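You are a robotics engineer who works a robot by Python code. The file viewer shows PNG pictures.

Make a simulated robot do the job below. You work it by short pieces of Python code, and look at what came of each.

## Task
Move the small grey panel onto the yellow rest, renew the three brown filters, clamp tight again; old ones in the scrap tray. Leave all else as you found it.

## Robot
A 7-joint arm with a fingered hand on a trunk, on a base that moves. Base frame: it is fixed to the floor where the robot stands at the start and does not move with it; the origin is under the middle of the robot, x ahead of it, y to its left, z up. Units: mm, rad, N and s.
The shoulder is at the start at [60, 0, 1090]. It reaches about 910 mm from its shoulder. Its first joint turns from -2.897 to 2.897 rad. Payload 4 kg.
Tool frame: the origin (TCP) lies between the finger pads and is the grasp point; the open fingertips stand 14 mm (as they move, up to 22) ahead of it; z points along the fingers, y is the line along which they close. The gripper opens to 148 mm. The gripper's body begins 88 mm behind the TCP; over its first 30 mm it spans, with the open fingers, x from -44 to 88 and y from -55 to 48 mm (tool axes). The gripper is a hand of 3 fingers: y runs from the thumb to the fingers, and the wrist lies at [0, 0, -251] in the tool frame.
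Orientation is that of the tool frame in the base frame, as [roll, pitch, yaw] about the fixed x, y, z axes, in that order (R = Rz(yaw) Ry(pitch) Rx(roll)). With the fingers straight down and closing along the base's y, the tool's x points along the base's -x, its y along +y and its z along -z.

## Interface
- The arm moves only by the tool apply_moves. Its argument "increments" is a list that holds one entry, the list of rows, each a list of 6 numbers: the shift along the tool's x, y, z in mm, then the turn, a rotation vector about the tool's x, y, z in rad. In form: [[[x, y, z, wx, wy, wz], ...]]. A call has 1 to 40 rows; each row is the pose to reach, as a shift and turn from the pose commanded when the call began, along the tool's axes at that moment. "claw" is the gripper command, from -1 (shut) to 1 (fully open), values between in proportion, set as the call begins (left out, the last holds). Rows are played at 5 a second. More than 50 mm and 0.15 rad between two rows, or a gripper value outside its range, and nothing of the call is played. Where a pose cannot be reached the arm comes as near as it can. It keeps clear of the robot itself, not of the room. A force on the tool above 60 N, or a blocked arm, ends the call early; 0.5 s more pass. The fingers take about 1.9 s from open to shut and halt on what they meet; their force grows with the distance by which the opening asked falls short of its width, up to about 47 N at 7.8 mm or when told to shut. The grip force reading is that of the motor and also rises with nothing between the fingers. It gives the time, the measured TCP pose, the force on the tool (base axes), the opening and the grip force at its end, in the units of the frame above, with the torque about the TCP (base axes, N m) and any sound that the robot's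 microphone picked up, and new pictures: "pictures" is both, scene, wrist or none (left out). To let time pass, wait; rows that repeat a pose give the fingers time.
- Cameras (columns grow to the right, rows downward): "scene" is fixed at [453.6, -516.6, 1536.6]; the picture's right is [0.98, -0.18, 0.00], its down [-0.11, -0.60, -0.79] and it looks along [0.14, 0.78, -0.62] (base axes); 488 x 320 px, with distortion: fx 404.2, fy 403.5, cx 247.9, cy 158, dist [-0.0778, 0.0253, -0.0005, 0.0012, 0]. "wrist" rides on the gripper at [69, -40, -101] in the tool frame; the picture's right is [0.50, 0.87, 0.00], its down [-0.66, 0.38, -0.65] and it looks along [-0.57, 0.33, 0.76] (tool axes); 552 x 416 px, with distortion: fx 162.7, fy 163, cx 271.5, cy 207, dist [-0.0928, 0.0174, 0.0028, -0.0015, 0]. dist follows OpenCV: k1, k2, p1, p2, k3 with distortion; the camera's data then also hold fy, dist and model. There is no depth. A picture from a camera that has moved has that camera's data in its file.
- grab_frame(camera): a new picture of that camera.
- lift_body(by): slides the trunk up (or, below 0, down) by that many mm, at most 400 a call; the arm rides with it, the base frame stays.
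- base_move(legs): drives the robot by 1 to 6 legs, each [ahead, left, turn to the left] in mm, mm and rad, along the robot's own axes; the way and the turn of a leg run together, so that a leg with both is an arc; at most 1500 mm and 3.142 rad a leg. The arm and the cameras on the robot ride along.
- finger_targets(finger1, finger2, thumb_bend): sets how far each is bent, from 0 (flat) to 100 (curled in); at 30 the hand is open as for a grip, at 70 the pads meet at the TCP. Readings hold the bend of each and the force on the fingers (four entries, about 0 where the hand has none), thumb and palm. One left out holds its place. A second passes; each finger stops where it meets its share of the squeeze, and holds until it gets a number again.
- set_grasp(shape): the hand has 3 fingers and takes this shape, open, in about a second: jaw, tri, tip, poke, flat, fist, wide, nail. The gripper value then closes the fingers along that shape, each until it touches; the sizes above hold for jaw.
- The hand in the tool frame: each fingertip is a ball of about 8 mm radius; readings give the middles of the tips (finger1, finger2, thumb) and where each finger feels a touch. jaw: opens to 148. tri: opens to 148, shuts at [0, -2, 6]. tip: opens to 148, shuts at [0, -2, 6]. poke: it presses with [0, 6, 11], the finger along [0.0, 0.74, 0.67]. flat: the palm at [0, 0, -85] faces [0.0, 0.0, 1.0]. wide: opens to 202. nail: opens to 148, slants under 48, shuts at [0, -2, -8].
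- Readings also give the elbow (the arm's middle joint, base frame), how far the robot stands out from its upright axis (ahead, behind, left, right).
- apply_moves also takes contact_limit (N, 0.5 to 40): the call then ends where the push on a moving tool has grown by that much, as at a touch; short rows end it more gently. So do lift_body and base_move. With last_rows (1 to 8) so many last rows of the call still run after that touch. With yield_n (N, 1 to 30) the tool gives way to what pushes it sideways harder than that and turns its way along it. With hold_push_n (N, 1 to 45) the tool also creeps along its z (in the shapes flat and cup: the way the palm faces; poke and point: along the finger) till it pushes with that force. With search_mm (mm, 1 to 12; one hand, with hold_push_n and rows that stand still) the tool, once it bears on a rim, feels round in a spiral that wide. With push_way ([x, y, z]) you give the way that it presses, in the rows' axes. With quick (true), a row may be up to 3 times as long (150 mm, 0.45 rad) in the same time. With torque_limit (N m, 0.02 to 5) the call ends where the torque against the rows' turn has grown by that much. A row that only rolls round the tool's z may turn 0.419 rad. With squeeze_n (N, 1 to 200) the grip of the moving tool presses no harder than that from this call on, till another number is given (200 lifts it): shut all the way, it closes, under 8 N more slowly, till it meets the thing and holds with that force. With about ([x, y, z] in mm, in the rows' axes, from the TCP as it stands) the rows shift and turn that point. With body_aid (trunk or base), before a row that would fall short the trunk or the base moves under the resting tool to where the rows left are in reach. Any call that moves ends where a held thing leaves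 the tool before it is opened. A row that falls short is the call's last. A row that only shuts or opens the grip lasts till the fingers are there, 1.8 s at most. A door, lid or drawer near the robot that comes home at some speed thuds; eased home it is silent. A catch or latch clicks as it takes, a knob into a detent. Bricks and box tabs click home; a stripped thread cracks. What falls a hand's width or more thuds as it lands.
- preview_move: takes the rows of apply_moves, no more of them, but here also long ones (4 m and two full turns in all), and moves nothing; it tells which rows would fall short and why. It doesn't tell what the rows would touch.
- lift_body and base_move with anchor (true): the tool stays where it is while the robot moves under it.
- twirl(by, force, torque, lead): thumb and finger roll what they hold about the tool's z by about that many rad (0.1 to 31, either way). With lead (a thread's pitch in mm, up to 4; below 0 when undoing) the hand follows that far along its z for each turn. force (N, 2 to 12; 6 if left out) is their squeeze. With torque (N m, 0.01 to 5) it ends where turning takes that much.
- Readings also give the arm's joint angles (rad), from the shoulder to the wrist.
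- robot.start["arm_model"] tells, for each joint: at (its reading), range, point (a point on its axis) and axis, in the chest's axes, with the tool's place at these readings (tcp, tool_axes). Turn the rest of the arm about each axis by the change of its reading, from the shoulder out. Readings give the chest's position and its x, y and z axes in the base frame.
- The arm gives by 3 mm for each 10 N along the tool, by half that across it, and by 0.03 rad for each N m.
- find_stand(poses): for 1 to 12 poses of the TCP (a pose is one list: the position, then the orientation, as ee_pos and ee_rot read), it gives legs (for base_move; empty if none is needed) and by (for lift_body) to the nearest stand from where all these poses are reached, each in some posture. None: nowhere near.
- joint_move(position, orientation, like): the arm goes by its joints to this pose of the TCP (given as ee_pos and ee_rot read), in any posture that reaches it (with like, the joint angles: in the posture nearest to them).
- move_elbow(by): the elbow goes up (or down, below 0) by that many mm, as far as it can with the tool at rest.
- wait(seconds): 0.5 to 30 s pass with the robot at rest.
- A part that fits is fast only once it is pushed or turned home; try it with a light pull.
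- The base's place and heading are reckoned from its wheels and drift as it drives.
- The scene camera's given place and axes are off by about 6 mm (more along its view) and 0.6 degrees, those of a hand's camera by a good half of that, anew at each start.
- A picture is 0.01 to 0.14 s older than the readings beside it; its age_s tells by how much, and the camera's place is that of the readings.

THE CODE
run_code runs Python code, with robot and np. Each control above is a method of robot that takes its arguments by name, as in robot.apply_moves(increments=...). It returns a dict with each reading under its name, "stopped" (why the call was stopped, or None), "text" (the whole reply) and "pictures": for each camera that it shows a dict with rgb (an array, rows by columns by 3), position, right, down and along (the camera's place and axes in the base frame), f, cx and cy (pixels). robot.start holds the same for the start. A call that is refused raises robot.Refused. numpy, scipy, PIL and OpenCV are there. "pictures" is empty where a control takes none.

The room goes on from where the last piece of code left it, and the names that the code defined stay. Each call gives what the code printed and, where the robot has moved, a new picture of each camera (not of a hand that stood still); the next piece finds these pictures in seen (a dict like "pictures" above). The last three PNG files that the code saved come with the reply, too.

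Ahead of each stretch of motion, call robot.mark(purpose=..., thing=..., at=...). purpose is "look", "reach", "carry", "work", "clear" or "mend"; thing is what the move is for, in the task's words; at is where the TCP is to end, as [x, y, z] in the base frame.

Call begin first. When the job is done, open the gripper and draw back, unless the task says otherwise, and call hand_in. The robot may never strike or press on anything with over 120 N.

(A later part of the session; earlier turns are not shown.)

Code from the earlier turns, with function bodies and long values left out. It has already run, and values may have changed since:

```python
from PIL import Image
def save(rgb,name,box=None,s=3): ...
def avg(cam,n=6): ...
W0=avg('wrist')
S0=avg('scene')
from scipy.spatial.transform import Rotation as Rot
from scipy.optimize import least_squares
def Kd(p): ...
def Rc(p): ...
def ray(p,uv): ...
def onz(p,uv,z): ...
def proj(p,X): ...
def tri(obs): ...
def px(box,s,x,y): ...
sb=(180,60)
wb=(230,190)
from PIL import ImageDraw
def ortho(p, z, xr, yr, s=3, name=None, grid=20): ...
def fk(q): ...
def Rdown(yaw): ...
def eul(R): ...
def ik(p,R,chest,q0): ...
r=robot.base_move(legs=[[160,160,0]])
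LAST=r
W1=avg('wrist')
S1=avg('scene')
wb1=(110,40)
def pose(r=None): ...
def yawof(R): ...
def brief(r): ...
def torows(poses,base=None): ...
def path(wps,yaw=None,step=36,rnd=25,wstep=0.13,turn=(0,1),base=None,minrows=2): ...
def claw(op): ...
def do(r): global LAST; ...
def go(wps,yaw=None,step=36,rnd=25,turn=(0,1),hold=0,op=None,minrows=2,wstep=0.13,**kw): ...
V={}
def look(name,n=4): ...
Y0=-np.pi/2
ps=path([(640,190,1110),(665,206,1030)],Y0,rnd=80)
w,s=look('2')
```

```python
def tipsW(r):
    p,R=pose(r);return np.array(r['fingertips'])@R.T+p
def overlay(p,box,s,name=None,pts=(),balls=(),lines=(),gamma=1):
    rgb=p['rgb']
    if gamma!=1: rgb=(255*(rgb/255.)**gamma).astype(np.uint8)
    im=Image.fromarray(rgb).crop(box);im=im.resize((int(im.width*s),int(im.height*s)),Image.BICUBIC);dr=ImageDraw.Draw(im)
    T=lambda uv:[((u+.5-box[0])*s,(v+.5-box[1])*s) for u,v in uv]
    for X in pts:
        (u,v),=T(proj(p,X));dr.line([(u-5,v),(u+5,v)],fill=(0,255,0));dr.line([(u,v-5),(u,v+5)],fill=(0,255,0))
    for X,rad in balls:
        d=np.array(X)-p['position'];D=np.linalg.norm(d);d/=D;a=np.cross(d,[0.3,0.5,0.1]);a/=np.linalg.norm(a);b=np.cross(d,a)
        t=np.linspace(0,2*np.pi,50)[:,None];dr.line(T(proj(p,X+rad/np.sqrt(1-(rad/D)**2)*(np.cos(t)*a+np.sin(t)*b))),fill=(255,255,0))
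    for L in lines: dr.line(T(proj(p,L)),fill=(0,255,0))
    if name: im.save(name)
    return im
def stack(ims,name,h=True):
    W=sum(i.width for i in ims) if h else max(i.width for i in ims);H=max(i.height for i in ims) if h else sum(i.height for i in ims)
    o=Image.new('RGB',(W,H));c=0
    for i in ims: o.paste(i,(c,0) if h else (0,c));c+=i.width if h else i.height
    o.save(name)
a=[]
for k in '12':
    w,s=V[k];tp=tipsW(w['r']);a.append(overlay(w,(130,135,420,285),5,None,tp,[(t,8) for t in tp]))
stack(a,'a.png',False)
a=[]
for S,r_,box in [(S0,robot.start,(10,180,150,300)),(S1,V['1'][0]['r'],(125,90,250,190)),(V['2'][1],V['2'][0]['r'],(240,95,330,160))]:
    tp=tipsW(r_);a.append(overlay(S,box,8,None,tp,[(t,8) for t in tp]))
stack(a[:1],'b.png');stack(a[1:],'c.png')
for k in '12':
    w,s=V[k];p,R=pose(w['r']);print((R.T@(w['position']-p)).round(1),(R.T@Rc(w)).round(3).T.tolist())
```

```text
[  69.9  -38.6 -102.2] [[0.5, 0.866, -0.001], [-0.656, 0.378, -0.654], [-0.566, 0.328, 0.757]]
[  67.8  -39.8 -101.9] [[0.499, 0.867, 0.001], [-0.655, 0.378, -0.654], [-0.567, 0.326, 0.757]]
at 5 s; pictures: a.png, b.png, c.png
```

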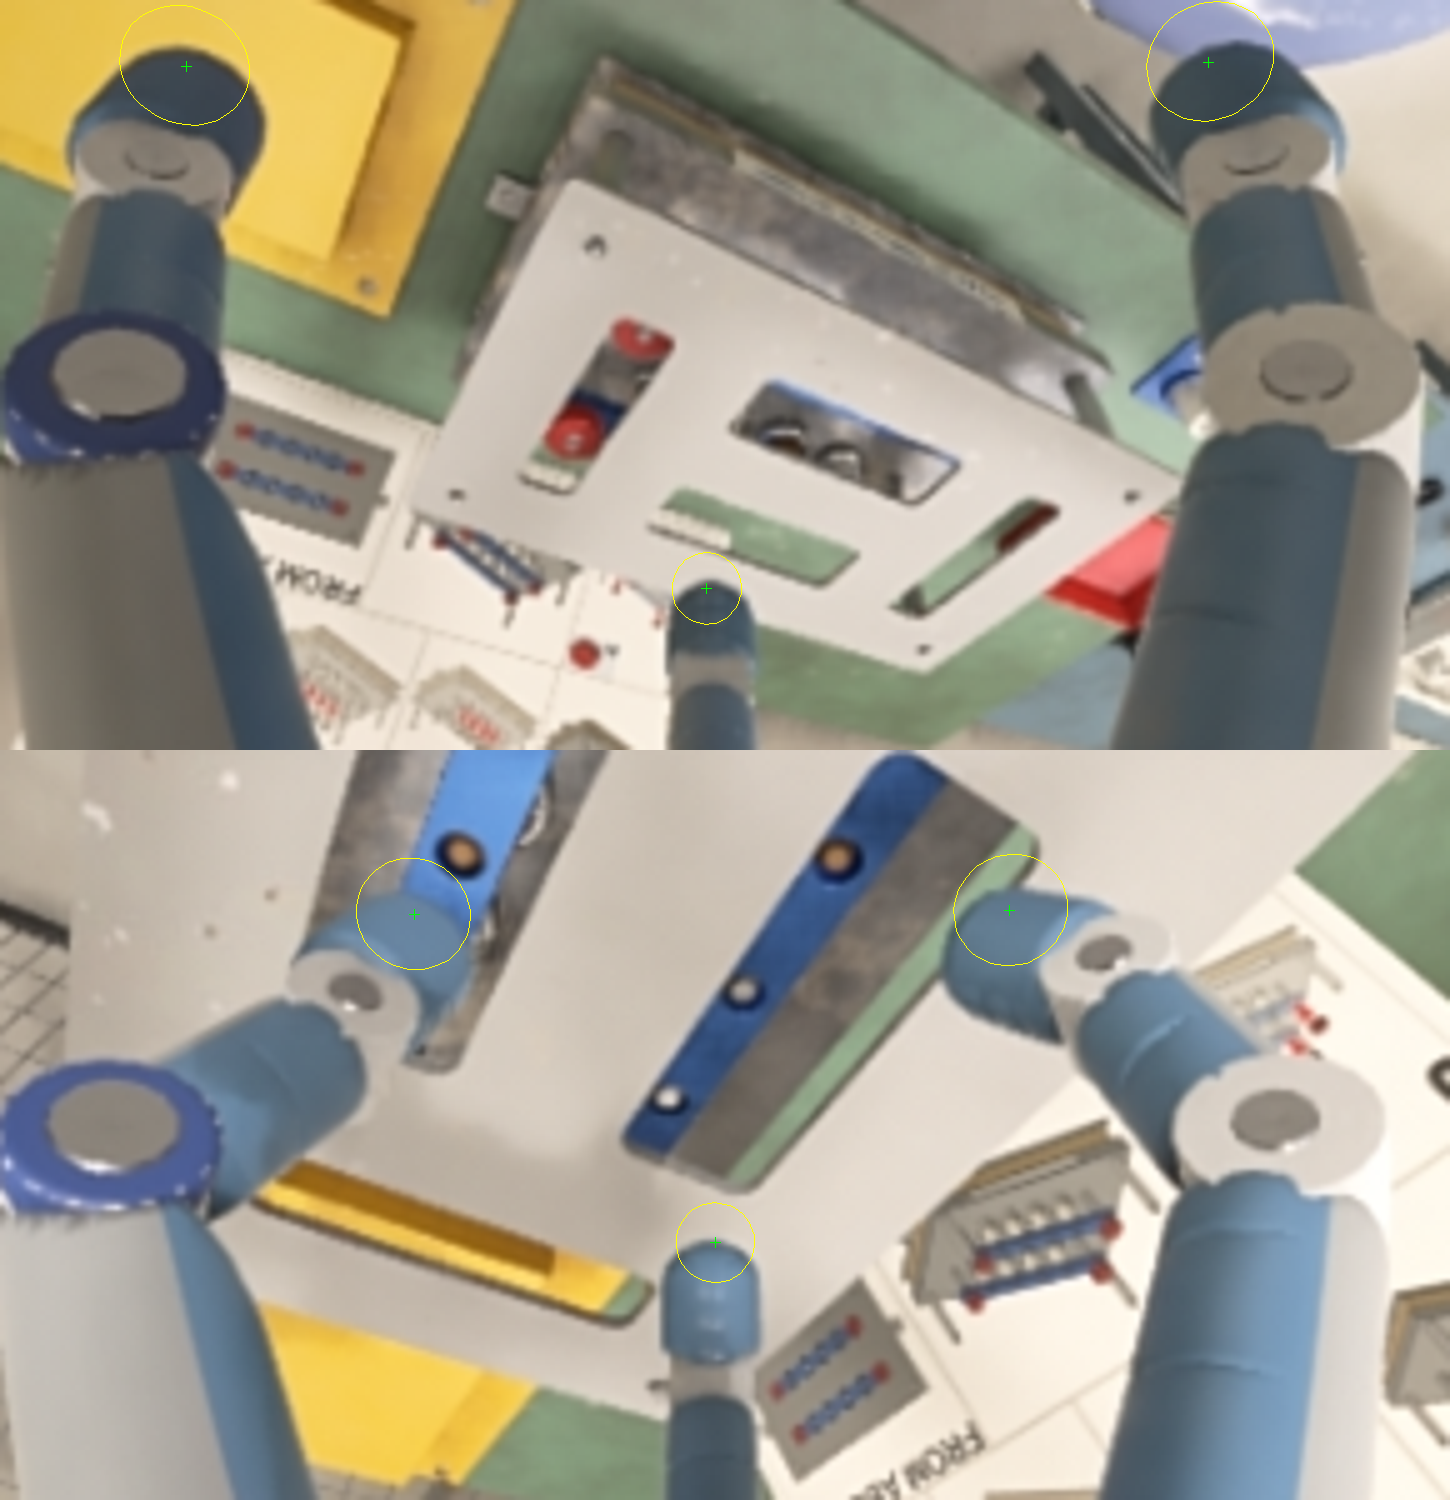

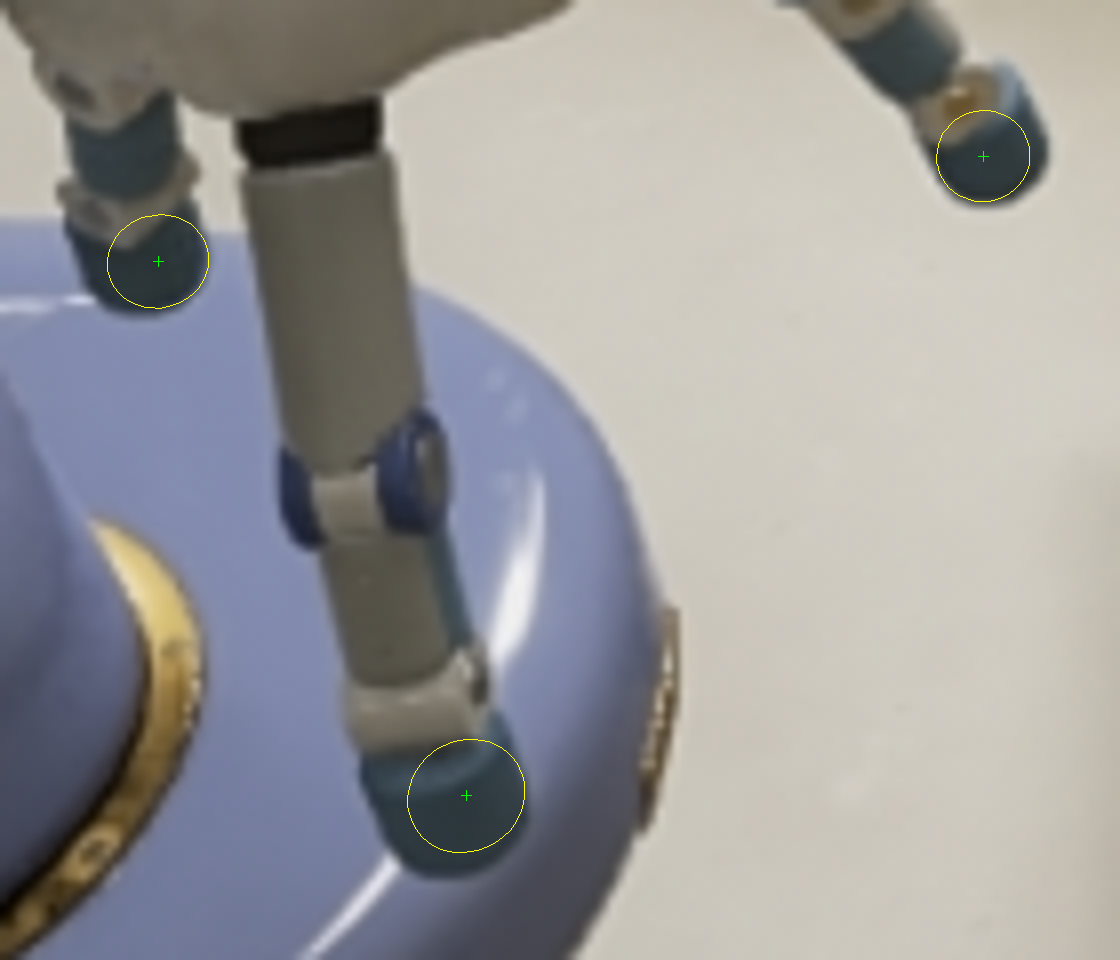

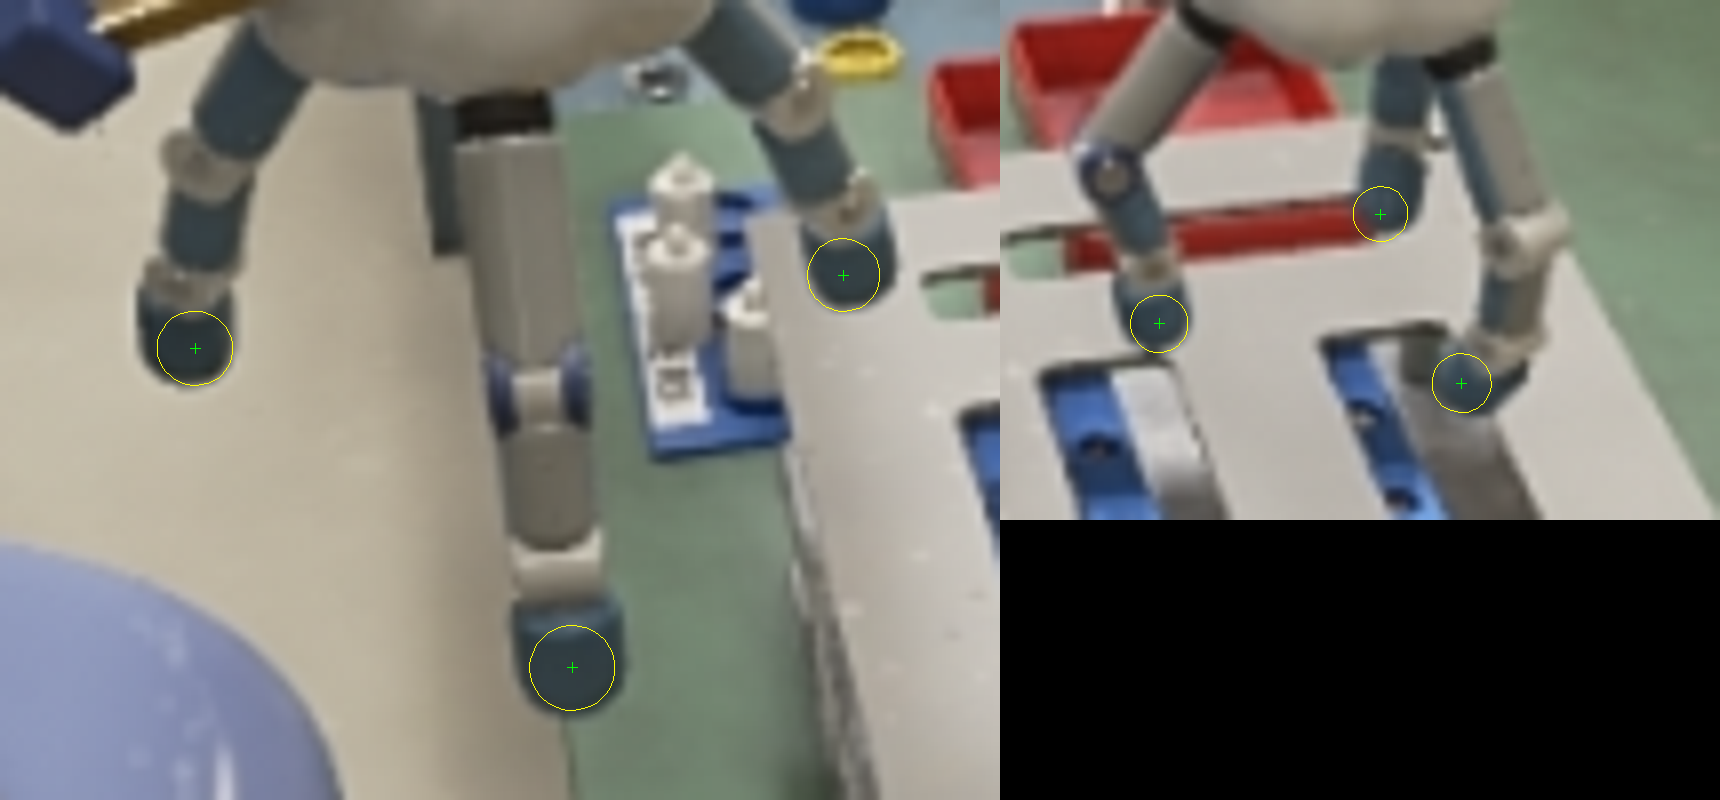

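```python
print([robot.grab_frame(camera='wrist')['pictures']['wrist']['position'].tolist() for i in range(3)], V['2'][0]['position'], LAST['pictures']['wrist']['position'] if LAST['pictures'] else None)
CAM={'0':W0,'1':W1,'2':V['2'][0],'S':S0}
OBS=[]  # (cam, point name, uv, sigma)
def oo(cam,name,col,row,z=977,x1=790,y1=400,s=3.5,sig=0.5):
    OBS.append((cam,name,proj(CAM[cam],[x1-row/s,y1-col/s,z])[0],sig))
def rect(cam,n,c0,c1,r0,r1,skip=''):
    for k,(c,r_) in zip('abcd',[(c0,r0),(c1,r0),(c0,r1),(c1,r1)]):
        if k not in skip: oo(cam,'P'+n+k,c,r_)
rect('2','far',510,927,259,403);rect('2','near',510,927,556,699,'d');rect('2','l',251,353,266,690,'c');rect('2','r',1080,1188,265,690,'cd');rect('2','o',96,1342,93,866,'cd')
rect('1','far',472,889,245,397);rect('1','near',472,889,550,698);rect('1','l',210,315,257,692);rect('1','r',1049,1152,253,688);rect('1','o',48,1310,75,862,'c')
rect('S','far',493,915,260,408);rect('S','near',497,917,561,710);rect('S','l',230,338,267,703);rect('S','r',1070,1178,267,703)
for k,c,r_ in [('a',70,92),('b',1328,90),('c',82,878),('d',1331,879)]: oo('S','Po'+k,c,r_)
for k,a,b,c in [('NN',(428,869),(428,538),(626,648)),('FN',(938,798),(194,763),(501,874)),('NF',(289,360),(1090,751),(1108,874)),('FF',(685,317),(804,914),(922,1012)),
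   ('ys',(432,1366),(230,105),(520,417)),('ysf',(1020,1270),(27,420),(421,685)),('pad',(540,1362),(132,186),(450,462)),('padfar',(975,1290),None,(386,660)),('tab',(688,1190),(236,322),(548,603))]:
    OBS.append(('S',k,np.array(px(sb,6,*a)),.5));OBS.append(('1',k,np.array(px(wb1,4.5,*c)),.5))
    if b: OBS.append(('0',k,np.array(px(wb,9,*b)),.5))
oo('2','FF',171,176,sig=1.)
FIX=[] # (cam, X, uv, sigma)
for k,offs in [('1',[(1.5,8.2),(0.8,5.6),(0,8.4)]),('2',[(-0.5,7.2),(-0.8,7.4),(0,6.6)])]:
    for t,o in zip(tipsW(CAM[k]['r']),offs): FIX.append((k,t,proj(CAM[k],t)[0]+o,1.5))
for t,o in zip(tipsW(V['2'][0]['r']),[(.6,-.3),(.3,.2),(0,0)]): FIX.append(('S',t,proj(S0,t)[0]+o,.7))
for t,o in zip(tipsW(V['1'][0]['r']),[(-.7,.3),(.5,-.2),(-.3,.3)]): FIX.append(('S',t,proj(S0,t)[0]+o,.7))
def corr(p,m,d=None):
    q=dict(p);R=Rc(p);pos=np.array(p['position'])+R@m[:3];R=R@Rot.from_rotvec(m[3:6]).as_matrix()
    if d is not None: pos=pos+d[:3];R=Rot.from_rotvec(d[3:]).as_matrix()@R
    q.update(position=pos,right=R[:,0],down=R[:,1],along=R[:,2]);return q
MW=np.zeros(6);MS=np.zeros(6);PTS={};DV={}
def BA(verbose=True):
    global MW,MS
    names=sorted({o[1] for o in OBS});cams=[c for c in CAM if c!='S']
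    for n in names:
        if n not in PTS: PTS[n]=tri([(CAM[o[0]],o[2]) for o in OBS if o[1]==n])[0]
    ix={n:i for i,n in enumerate(names)}
    by={c:[o for o in OBS if o[0]==c] for c in CAM}
    sc=np.r_[1,1,1,1e-2,1e-2,1e-2]
    def un(x): return x[:6]*sc,x[6:12]*sc,x[12:12+6*len(cams)].reshape(-1,6)*sc,x[12+6*len(cams):].reshape(-1,3)
    def f(x):
        mw,ms,dv,X=un(x);res=[mw/np.r_[4,4,4,.007,.007,.007],ms/np.r_[6,6,9,.01,.01,.01]]
        C={'S':corr(S0,ms)}
        for c,d in zip(cams,dv):
            C[c]=corr(CAM[c],mw,d);res.append(d/(np.r_[3,3,1,.002,.002,.005] if c=='0' else np.r_[.5,.5,.5,.0012,.0012,.0012]))
        for c,os_ in by.items():
            if os_: res.append(((proj(C[c],X[[ix[o[1]] for o in os_]])-np.array([o[2] for o in os_]))/np.array([[o[3]] for o in os_])).ravel())
        for c,t,uv,sg in FIX: res.append((proj(C[c],t)[0]-uv)/sg)
        zs=X[[ix[n] for n in names if n[0]=='P'],2];res.append((zs-zs.mean())/0.3)
        return np.concatenate(res)
    x0=np.r_[MW/sc,MS/sc,np.zeros(6*len(cams)),np.concatenate([PTS[n] for n in names])]
    s=least_squares(f,x0,loss='soft_l1',max_nfev=40)
    MW,MS,dv,X=un(s.x)
    for n in names: PTS[n]=X[ix[n]]
    for c,d in zip(cams,dv): DV[c]=d
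    cov=np.linalg.inv(s.jac.T@s.jac)
    print('rms',np.sqrt(np.mean(s.fun**2)).round(2),'MW',MW.round(4),'sd',(np.sqrt(np.diag(cov))[:6]*sc).round(4),'MS',MS.round(4))
    for c in cams: print(c,DV[c].round(4))
    if verbose:
        for n in names: print(n,PTS[n].round(1),end='; ')
np.set_printoptions(suppress=True,linewidth=200)
BA()
```

```text
[[624.9, 275.4, 1131.2], [624.9, 275.4, 1131.2], [624.9, 275.4, 1131.2]] [ 624.9  275.4 1131.2] None
rms 3.23 MW [-0.1085 -5.0385 -1.4364  0.002  -0.0031  0.0033] sd [0.9459 0.9001 1.1461 0.0024 0.003  0.0037] MS [ 0.5538 -1.0137  5.2388 -0.002  -0.0019  0.0078]
0 [ 1.2122  0.8936 -0.0463  0.0004  0.     -0.0002]
1 [ 0.254  -0.2134 -0.688  -0.0005 -0.     -0.0009]
2 [ 0.1537  0.3784  0.6609  0.0001 -0.0003  0.0007]
FF [737.  355.1 976.2]; FN [737.4  43.1 975.9]; NF [563.3 356.8 974.5]; NN [562.   43.2 976.1]; Pfara [713.9 258.5 974.9]; Pfarb [713.4 139.3 974.9]; Pfarc [672.4 258.8 975. ]; Pfard [671.9 139.7 975. ]; Pla [712.1 332.8 974.9]; Plb [712.  303.5 974.9]; Plc [588.7 334.2 975. ]; Pld [590.3 304.1 974.9]; Pneara [628.7 258.9 974.9]; Pnearb [628.2 139.8 975. ]; Pnearc [587.5 259.1 974.9]; Pneard [586.1 140.6 974.9]; Poa [761.9 377.1 975. ]; Pob [761.   20.3 975. ]; Poc [525.2 269.4 975. ]; Pod [538.2  21.9 975. ]; Pra [711.6  95.  974.9]; Prb [711.4  64.7 974.9]; Prc [588.2  95.7 975. ]; Prd [588.1  66.  974.9]; pad [576.3 -69.1 857.6]; padfar [725.  -69.4 855.6]; tab [650.    9.3 828.8]; ys [545.2 -46.7 831.6]; ysf [754.5 -46.9 829.3];
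at 5 s; pictures: none, as the robot has not moved
```

```python
OBS=[o for o in OBS if o[1]!='Poc'];PTS.pop('Poc',None)
BA(False)
def cam(c):
    if isinstance(c,str): return corr(S0,MS) if c=='S' else corr(CAM[c],MW,DV.get(c))
    return corr(c,MS) if c['f']>300 else corr(c,MW)
def resid(th=1.0):
    for c,n,uv,sg in OBS:
        e=proj(cam(c),PTS[n])[0]-uv
        if np.linalg.norm(e)>th: print(c,n,e.round(1),end='; ')
resid()
print()
for c,t,uv,sg in FIX: print(c,(proj(cam(c),t)[0]-uv).round(1),end='; ')
print();print({n:PTS[n].round(1).tolist() for n in PTS})
```

```text
rms 0.43 MW [-0.0301 -5.1188 -1.274   0.0023 -0.003   0.0042] sd [0.925  0.8934 1.1125 0.0024 0.003  0.0037] MS [ 0.1644 -0.9871  5.9149 -0.002  -0.0014  0.0092]
0 [ 1.3092  1.1204 -0.039   0.0005 -0.     -0.0001]
1 [ 0.2898 -0.1747 -0.6558 -0.0005 -0.0001 -0.0008]
2 [ 0.1148  0.4341  0.6163  0.0001 -0.0003  0.0006]

1 [-0.8 -0.4]; 1 [ 0.3 -0.7]; 1 [1.4 0.5]; 2 [-0.4  0.2]; 2 [ 1.  -2.5]; 2 [0.8 1.3]; S [-0.2 -0.7]; S [ 0.4 -1.1]; S [ 0.4 -0.6]; S [0.1 0.2]; S [-0.5 -0.2]; S [0.4 0.2]; 
{'FF': [737.3, 355.3, 975.9], 'FN': [737.2, 43.1, 975.7], 'NF': [563.6, 357.3, 974.2], 'NN': [561.9, 43.3, 976.0], 'Pfara': [714.0, 258.6, 974.6], 'Pfarb': [713.4, 139.3, 974.6], 'Pfarc': [672.5, 258.9, 974.7], 'Pfard': [671.9, 139.8, 974.7], 'Pla': [712.3, 333.0, 974.7], 'Plb': [712.2, 303.7, 974.6], 'Plc': [588.9, 334.6, 974.7], 'Pld': [590.4, 304.2, 974.6], 'Pneara': [628.8, 259.1, 974.7], 'Pnearb': [628.2, 140.0, 974.7], 'Pnearc': [587.6, 259.3, 974.6], 'Pneard': [586.1, 140.8, 974.6], 'Poa': [762.2, 377.3, 974.7], 'Pob': [760.8, 20.4, 974.7], 'Pod': [538.1, 22.2, 974.7], 'Pra': [711.6, 95.1, 974.6], 'Prb': [711.3, 64.9, 974.6], 'Prc': [588.2, 96.0, 974.7], 'Prd': [588.1, 66.2, 974.7], 'pad': [575.9, -68.8, 857.7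], 'padfar': [724.6, -69.2, 855.4], 'tab': [649.7, 9.5, 828.7], 'ys': [544.9, -46.4, 831.7], 'ysf': [754.1, -46.8, 829.1]}
at 5 s; pictures: none, as the robot has not moved
```

```python
robot.mark(purpose='reach',thing='small grey panel',at=[660.5,199.5,979])
go([(661,199.5,1000),(661,199.5,979)],Y0,step=14,rnd=12)
def still(n=1,**kw): return do(robot.apply_moves(increments=[[[0,0,0,0,0,0]]*n],**kw))
if LAST['stopped'] is None and abs(LAST['contact_force'][2])<4:
    still(1,claw=-1,squeeze_n=35)
w,s=look('3')
save(w['rgb'],'a.png',(100,60,450,340),4);save(s['rgb'],'c.png',(210,80,370,230),7)
```

```text
t 6.6 stop: None pos [661.2, 199.3, 979.0] rot [3.141, 0.002, 1.57] yaw -1.572 F [0.3, 0.3, 1.1] T [-0.02, -0.03, 0.0] open 83.4 grip 0.1
   tips [[43.0, 25.1, 5.7], [-42.8, 25.1, 6.1], [-1.0, -50.1, 5.4]] ff [0.0, 0.0, 0.0, 0.0, 0.1, 0.0] q [0.012, 0.374, 0.112, 1.826, -0.052, 0.944, 0.126]
   > joints allow a turn about the tool's z of: [3.84, -4.014]
t 8.3 stop: None pos [661.6, 199.7, 979.4] rot [3.139, 0.002, 1.57] yaw -1.572 F [0.9, 0.8, 0.2] T [0.02, -0.04, -0.03] open 54.7 grip 0.0
   tips [[25.2, 16.1, 6.9], [-28.8, 18.0, 5.5], [-0.2, -41.2, 6.7]] ff [2.0, 0.6, 0.0, 0.0, 0.7, 0.0] q [0.012, 0.374, 0.112, 1.826, -0.052, 0.944, 0.126]
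   > mean force: [0.22, 0.06, 0.3]
   > touch: [[25.8, 10.9, 6.7], [-29.5, 9.9, 7.0], [0.3, -33.3, 6.9]]
   > joints allow a turn about the tool's z of: [3.84, -4.014]
at 8 s; pictures: scene, wrist, a.png, c.png
```

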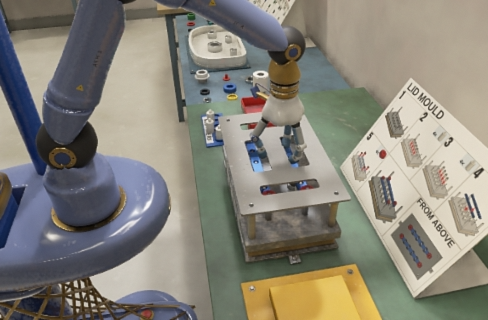

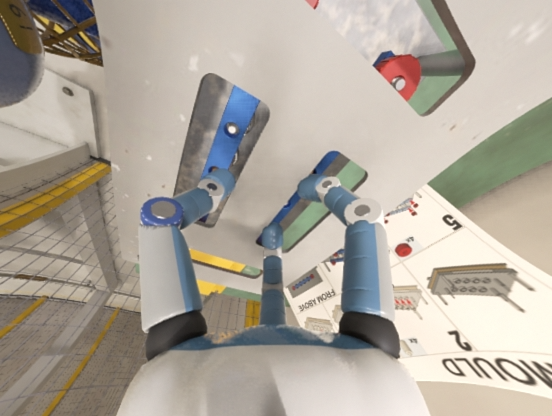

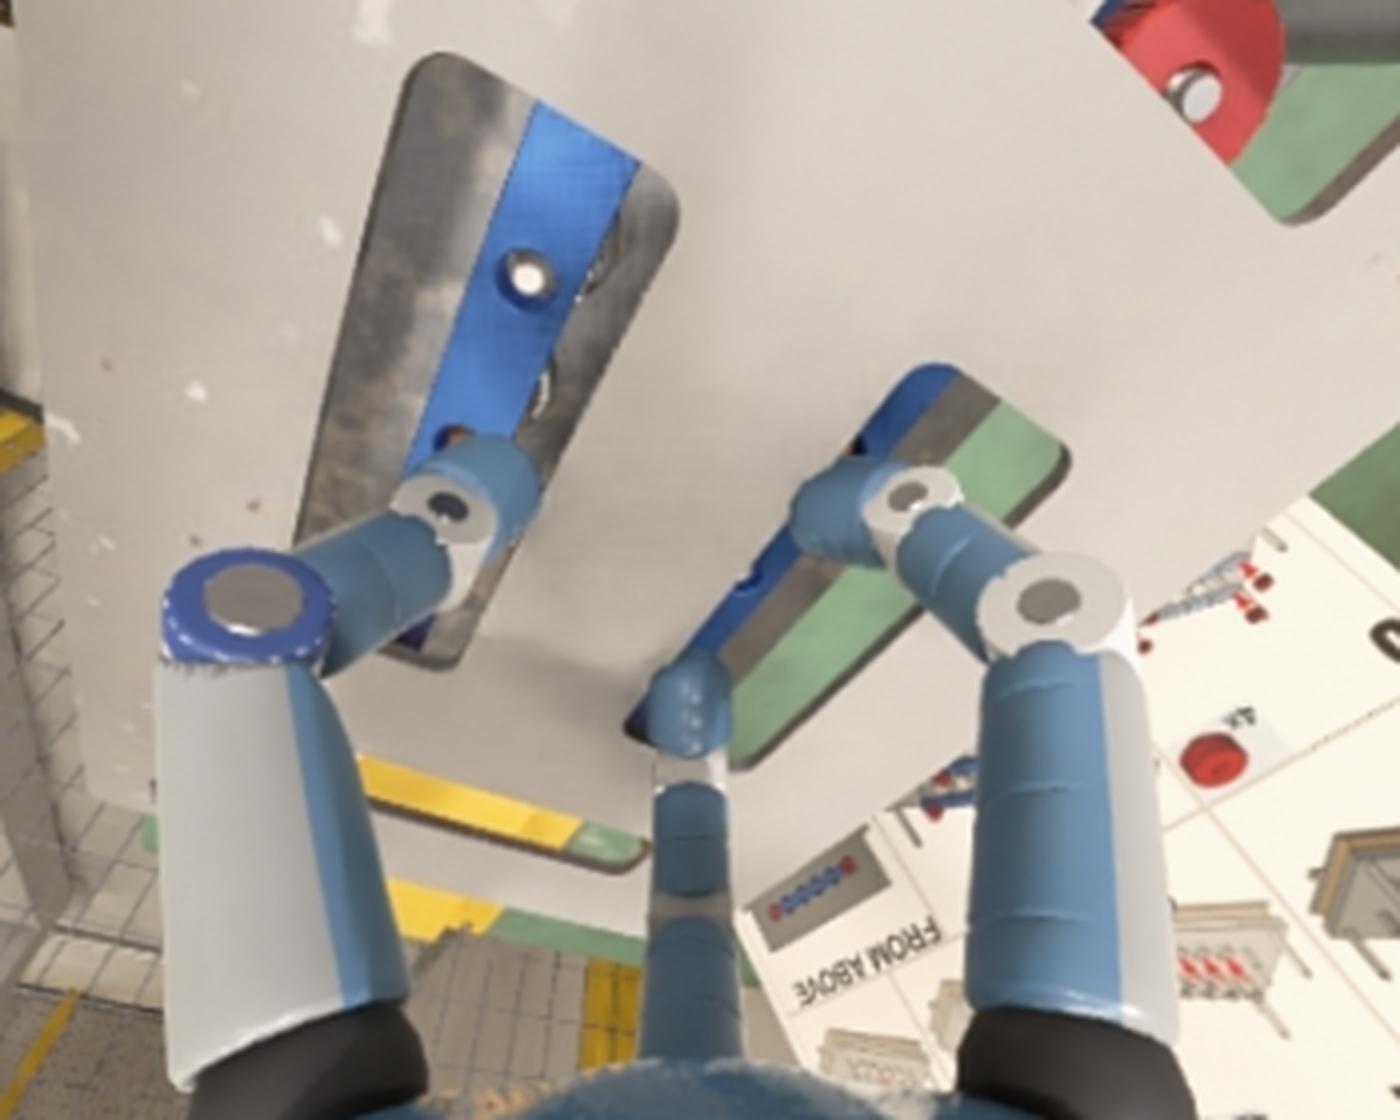

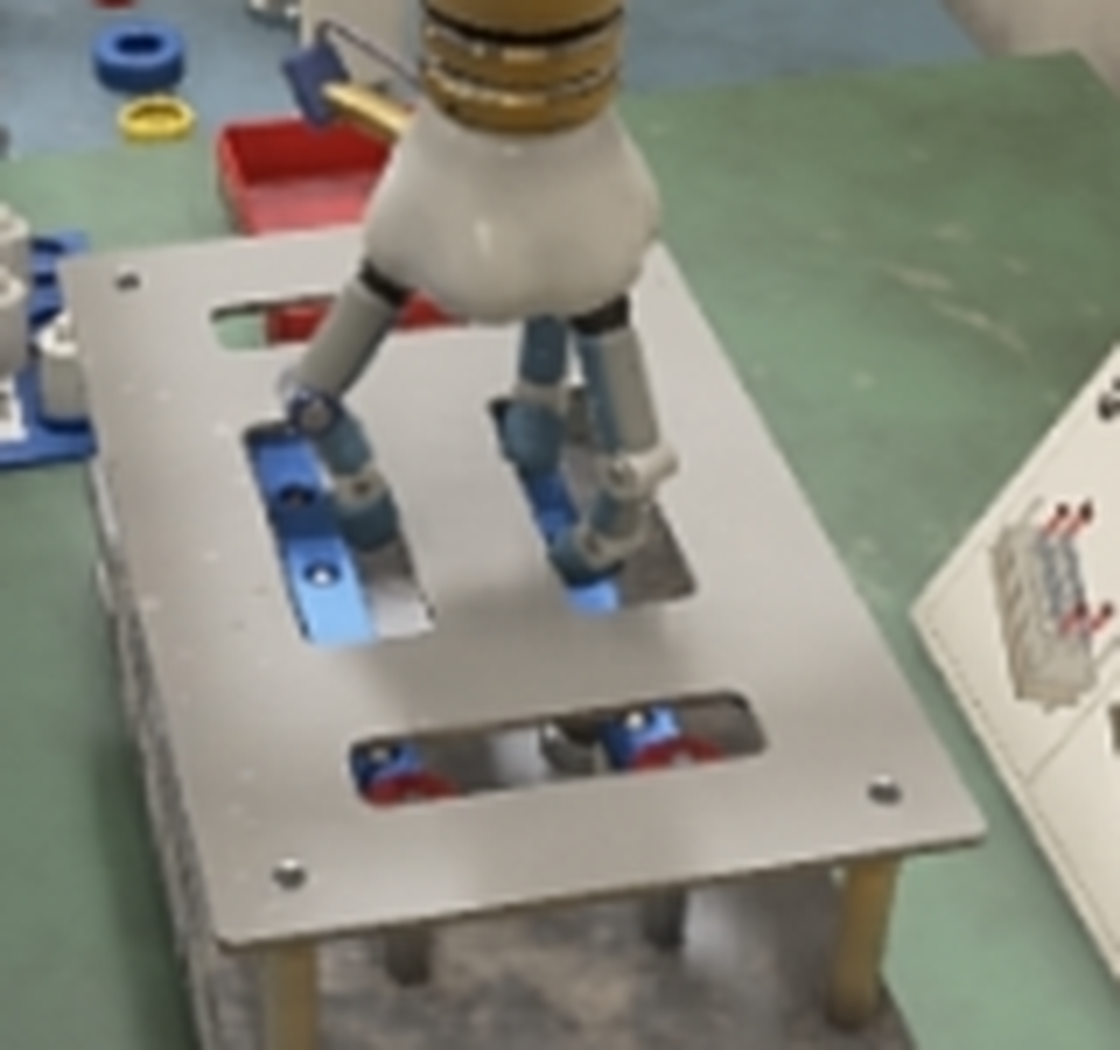

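```python
r=do(robot.wait(seconds=0.5));print(r['bend'])
```

```text
t 8.8 stop: None pos [662.0, 199.5, 979.7] rot [3.139, 0.002, 1.569] yaw -1.573 F [2.0, 1.1, -0.2] T [-0.02, -0.01, -0.01] open 52.7 grip 18.1
   tips [[21.0, 15.2, 8.5], [-28.8, 18.0, 5.5], [0.1, -42.1, 5.1]] ff [3.6, 0.2, 0.0, 0.1, 1.1, 0.1] q [0.01, 0.374, 0.112, 1.826, -0.052, 0.944, 0.126]
   > mean force: [2.69, 1.23, 0.39]
   > touch: [[21.2, 8.8, 8.2], -, [0.5, -35.0, 6.7]]
[60.0, 56.0, 52.0]
at 9 s; pictures: scene, wrist
```

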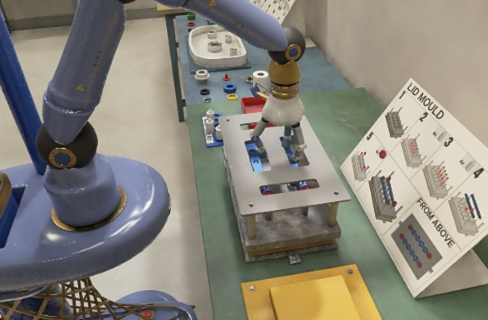

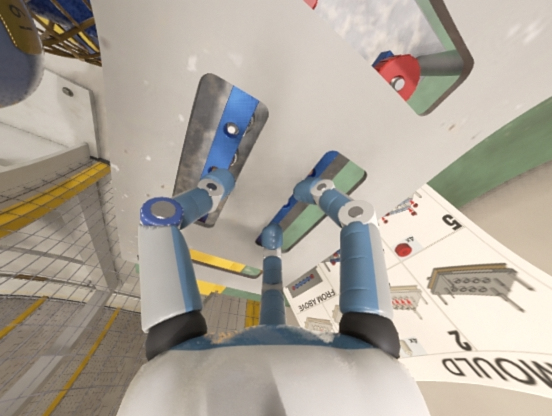

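```python
r=do(robot.wait(seconds=1.0));print(r['bend'])
w,s=look('3b');save(w['rgb'],'a.png',(150,120,400,290),6)
```

```text
t 9.8 stop: None pos [653.3, 199.6, 981.8] rot [-3.127, 0.002, 1.574] yaw -1.568 F [-21.4, -0.3, 7.0] T [-0.01, 0.39, 0.0] open 69.6 grip 35.2
   tips [[1.9, -8.4, -4.7], [-6.7, -8.0, -6.0], [0.1, -23.5, 1.7]] ff [0.1, 0.0, 0.0, 0.1, 23.7, 0.0] q [0.012, 0.368, 0.113, 1.831, -0.051, 0.963, 0.122]
   > mean force: [-6.68, 0.07, 3.31]
   > touch: [-, -, [0.5, -22.8, 11.1]]
[77.0, 76.0, 59.0]
at 11 s; pictures: scene, wrist, a.png
```

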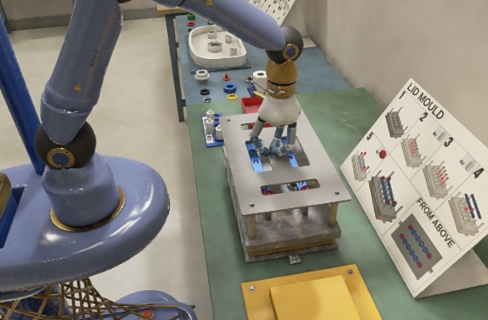

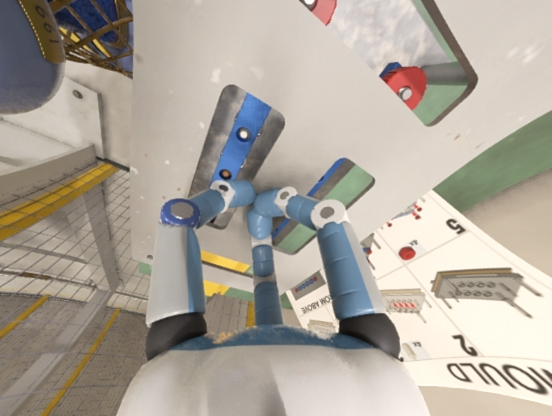

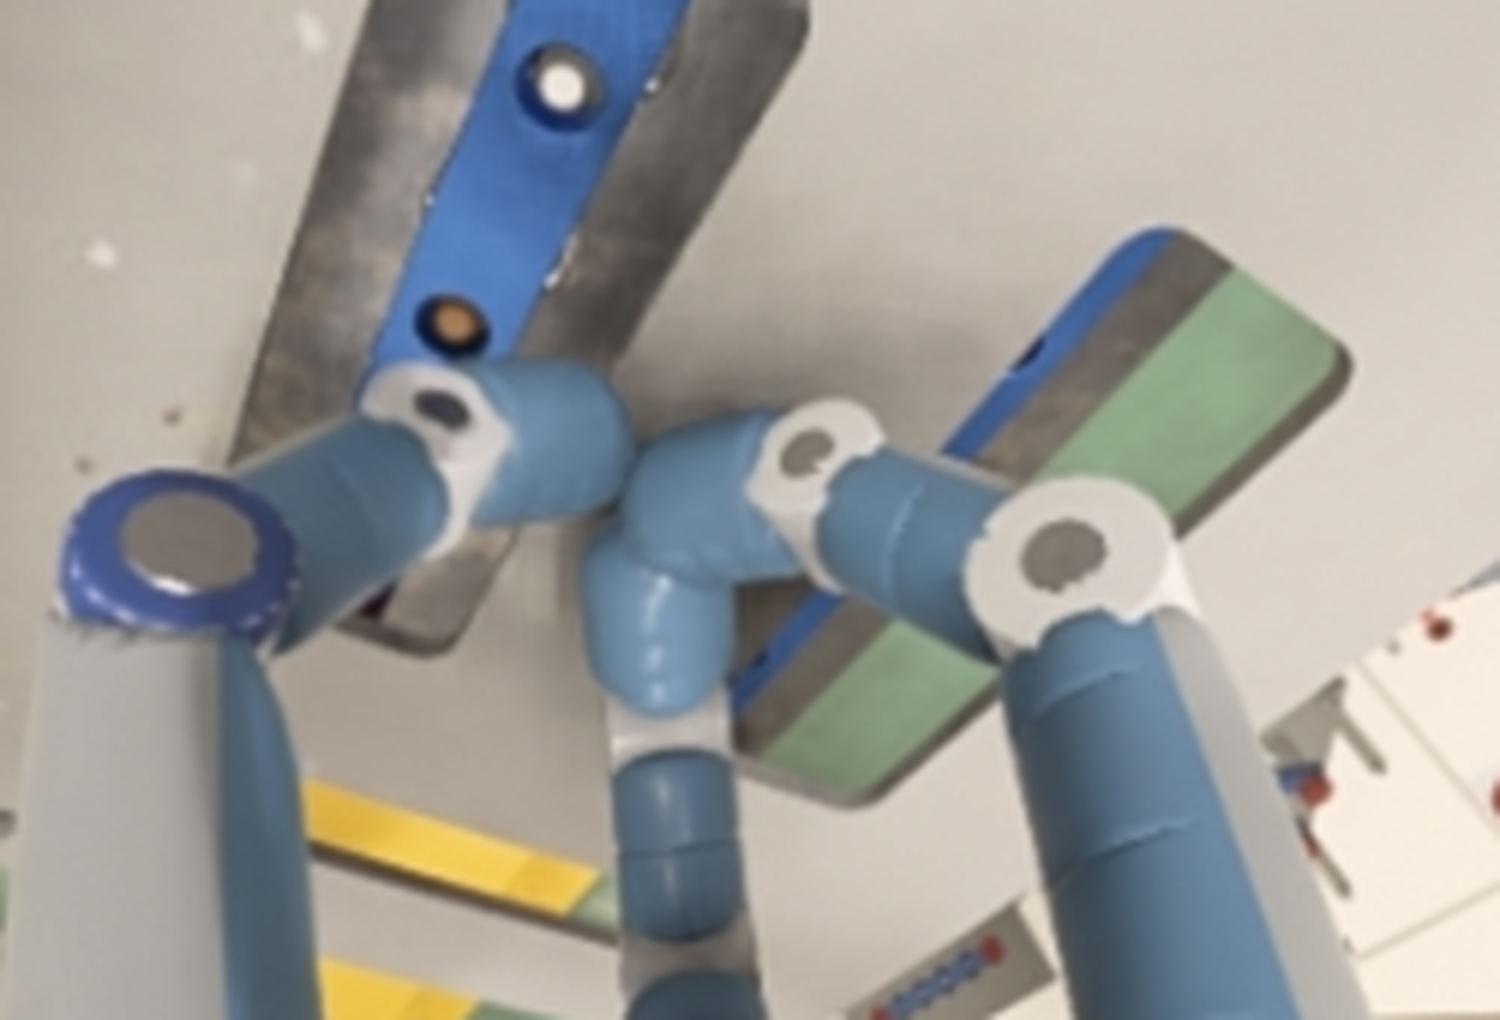

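```python
robot.mark(purpose='mend',thing='small grey panel',at=[661,199.5,995])
r=do(robot.apply_moves(increments=[[[0,0,-6,0,0,0],[0,0,-12,0,0,0],[0,0,-16,0,0,0],[0,0,-16,0,0,0],[0,0,-16,0,0,0]]],claw=claw(84),squeeze_n=15));print(r['bend'])
w,s=look('4');ortho(cam(w),974.7,(520,790),(0,400),3.5,'b.png');save(s['rgb'],'c.png',(210,80,370,230),7)
```

```text
t 12.7 stop: None pos [660.7, 199.6, 994.8] rot [-3.141, -0.004, 1.572] yaw -1.570 F [-0.1, -0.5, -0.1] T [0.04, -0.01, -0.01] open 84.3 grip 0.1
   tips [[42.3, 25.4, 6.4], [-42.7, 25.0, 5.6], [-0.5, -50.2, 6.4]] ff [0.0, 0.0, 0.0, 0.0, 0.0, 0.0] q [0.016, 0.349, 0.115, 1.808, -0.044, 0.986, 0.115]
   > mean force: [-0.13, 0.05, -0.13]
   > joints allow a turn about the tool's z of: [3.84, -4.014]
[47.0, 47.0, 47.0]
at 13 s; pictures: scene, wrist, b.png, c.png
```

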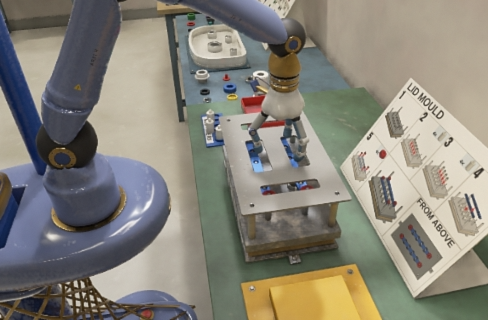

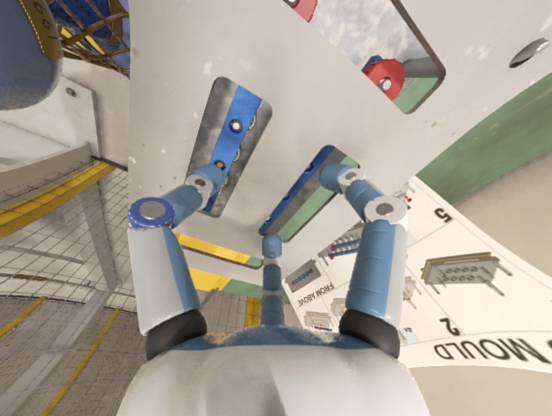

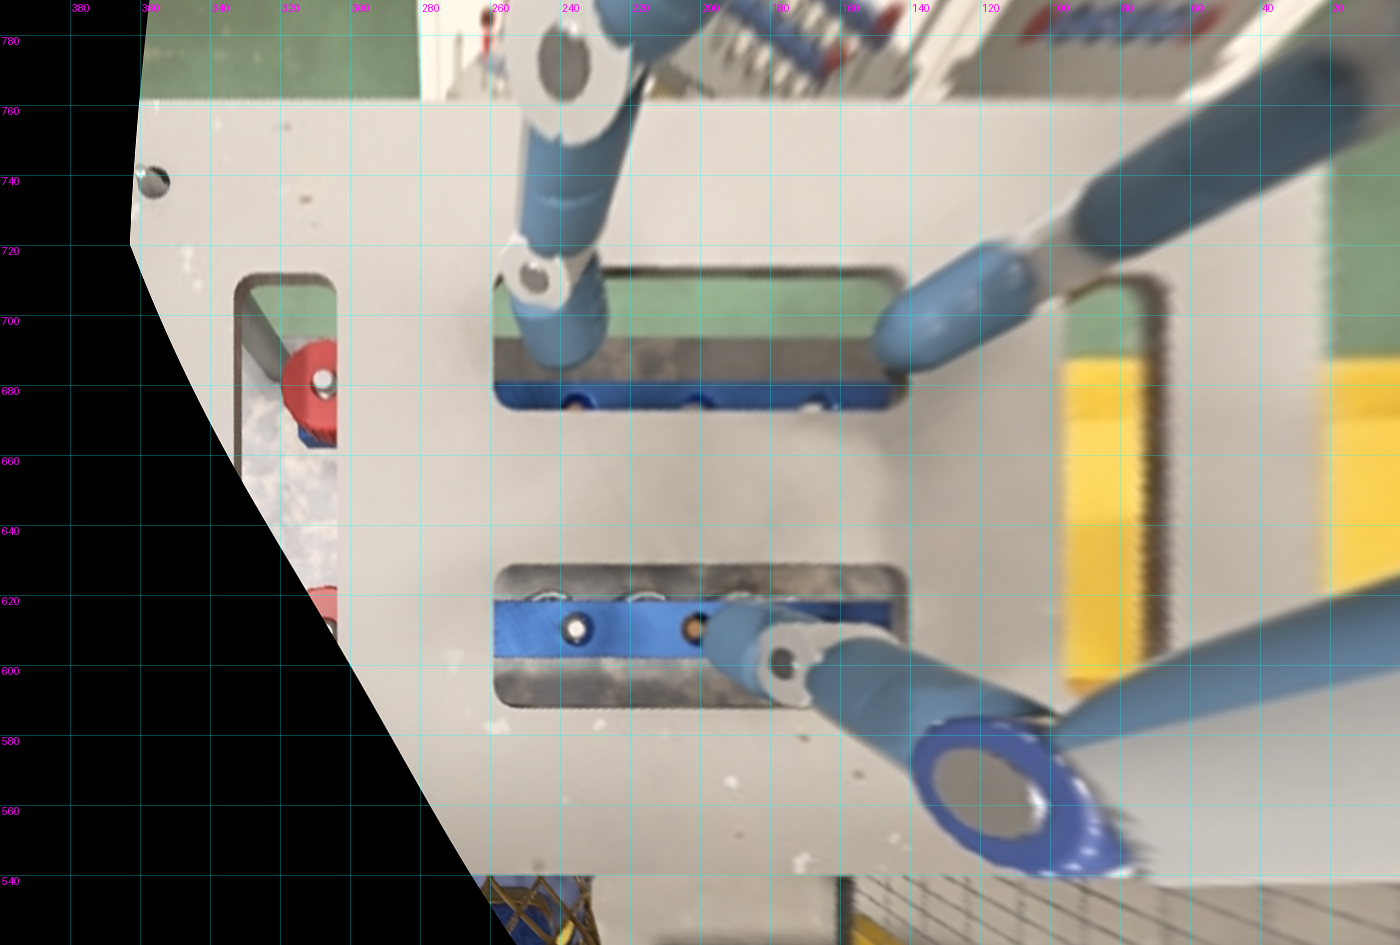

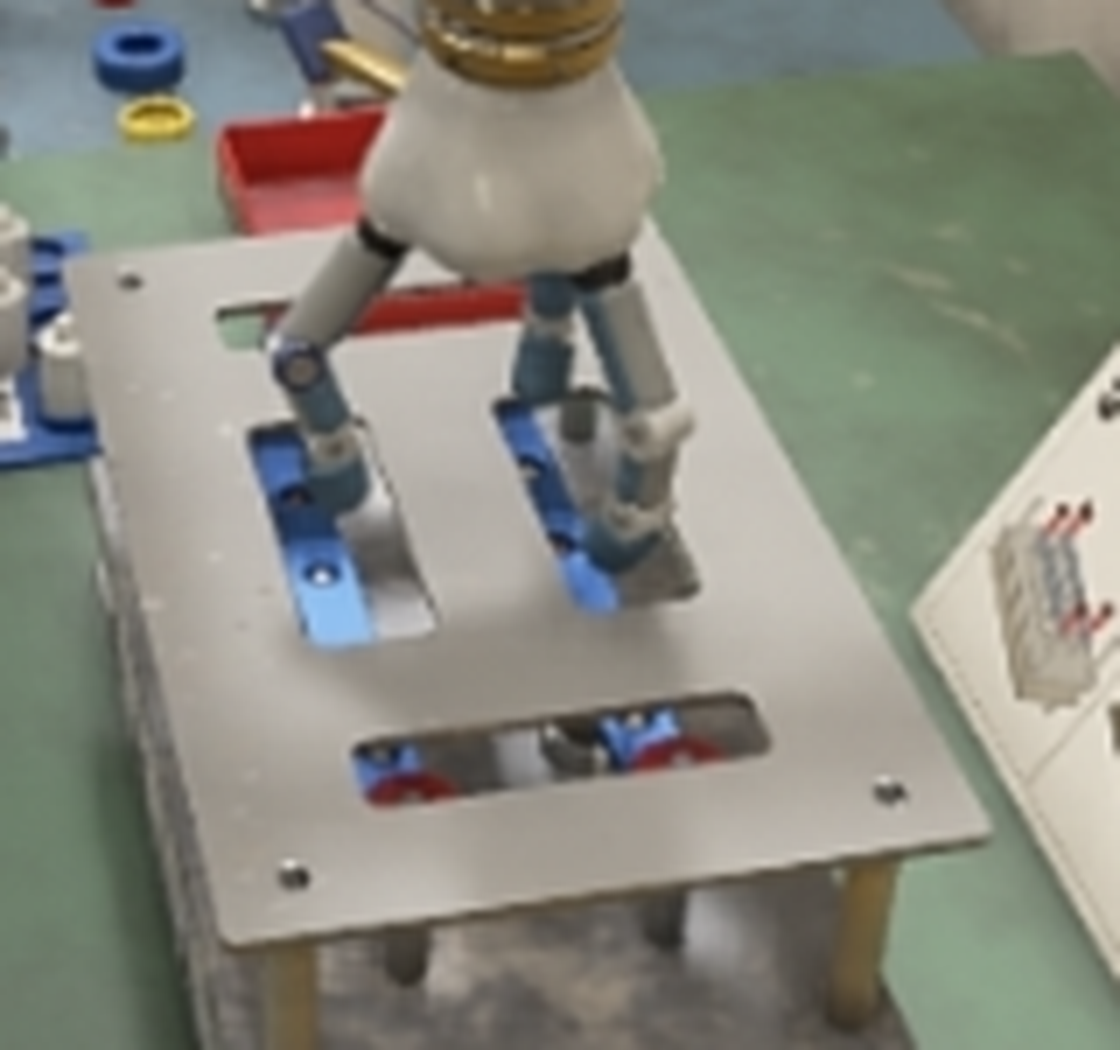

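```python
robot.mark(purpose='reach',thing='small grey panel',at=[661,199.7,968.5])
go([(661.8,199.7,976)],Y0,step=8,op=73)
go([(660.5,199.7,968.5)],Y0,step=5,op=62)
r=do(robot.finger_targets(finger1=60,finger2=60,thumb_bend=58));print(r['bend'])
w,s=look('5');save(w['rgb'],'a.png',(150,120,400,290),6);save(s['rgb'],'c.png',(210,80,370,230),7)
```

```text
t 13.8 stop: None pos [661.1, 199.5, 976.1] rot [-3.141, -0.004, 1.572] yaw -1.570 F [-0.1, -0.9, -0.5] T [0.0, 0.04, -0.01] open 71.9 grip 0.1
   tips [[37.9, 21.2, 5.5], [-38.3, 21.8, 5.5], [0.1, -44.3, 6.1]] ff [0.0, 0.0, 0.0, 0.0, 0.0, 0.1] q [0.014, 0.377, 0.113, 1.831, -0.047, 0.935, 0.12]
   > joints allow a turn about the tool's z of: [3.84, -4.014]
t 14.8 stop: None pos [661.4, 199.7, 969.1] rot [-3.14, 0.006, 1.573] yaw -1.569 F [-0.8, 0.2, 0.2] T [-0.03, -0.04, 0.02] open 60.5 grip 0.0
   tips [[33.4, 18.1, 6.6], [-30.8, 18.7, 5.8], [0.8, -39.2, 5.6]] ff [0.0, 0.1, 0.0, 0.0, 0.1, 0.1] q [0.007, 0.389, 0.108, 1.838, -0.059, 0.918, 0.131]
   > joints allow a turn about the tool's z of: [3.84, -4.014]
t 16.0 stop: None pos [659.6, 199.4, 967.9] rot [-3.14, 0.006, 1.573] yaw -1.569 F [-5.4, -0.9, 0.3] T [0.01, -0.11, -0.02] open 41.9 grip 10.4
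   tips [[26.6, 17.1, 6.6], [-27.8, 17.2, 7.5], [0.0, -32.8, 6.1]] ff [3.3, 3.6, 0.0, 0.1, 13.7, 0.1] q [0.007, 0.387, 0.108, 1.845, -0.059, 0.915, 0.131]
   > mean force: [-2.25, -0.17, -0.04]
   > touch: [[30.5, 14.1, -1.4], [-29.6, 14.0, -0.3], [-0.2, -30.6, 0.3]]
[57.0, 57.0, 57.0]
at 16 s; pictures: scene, wrist, a.png, c.png
```

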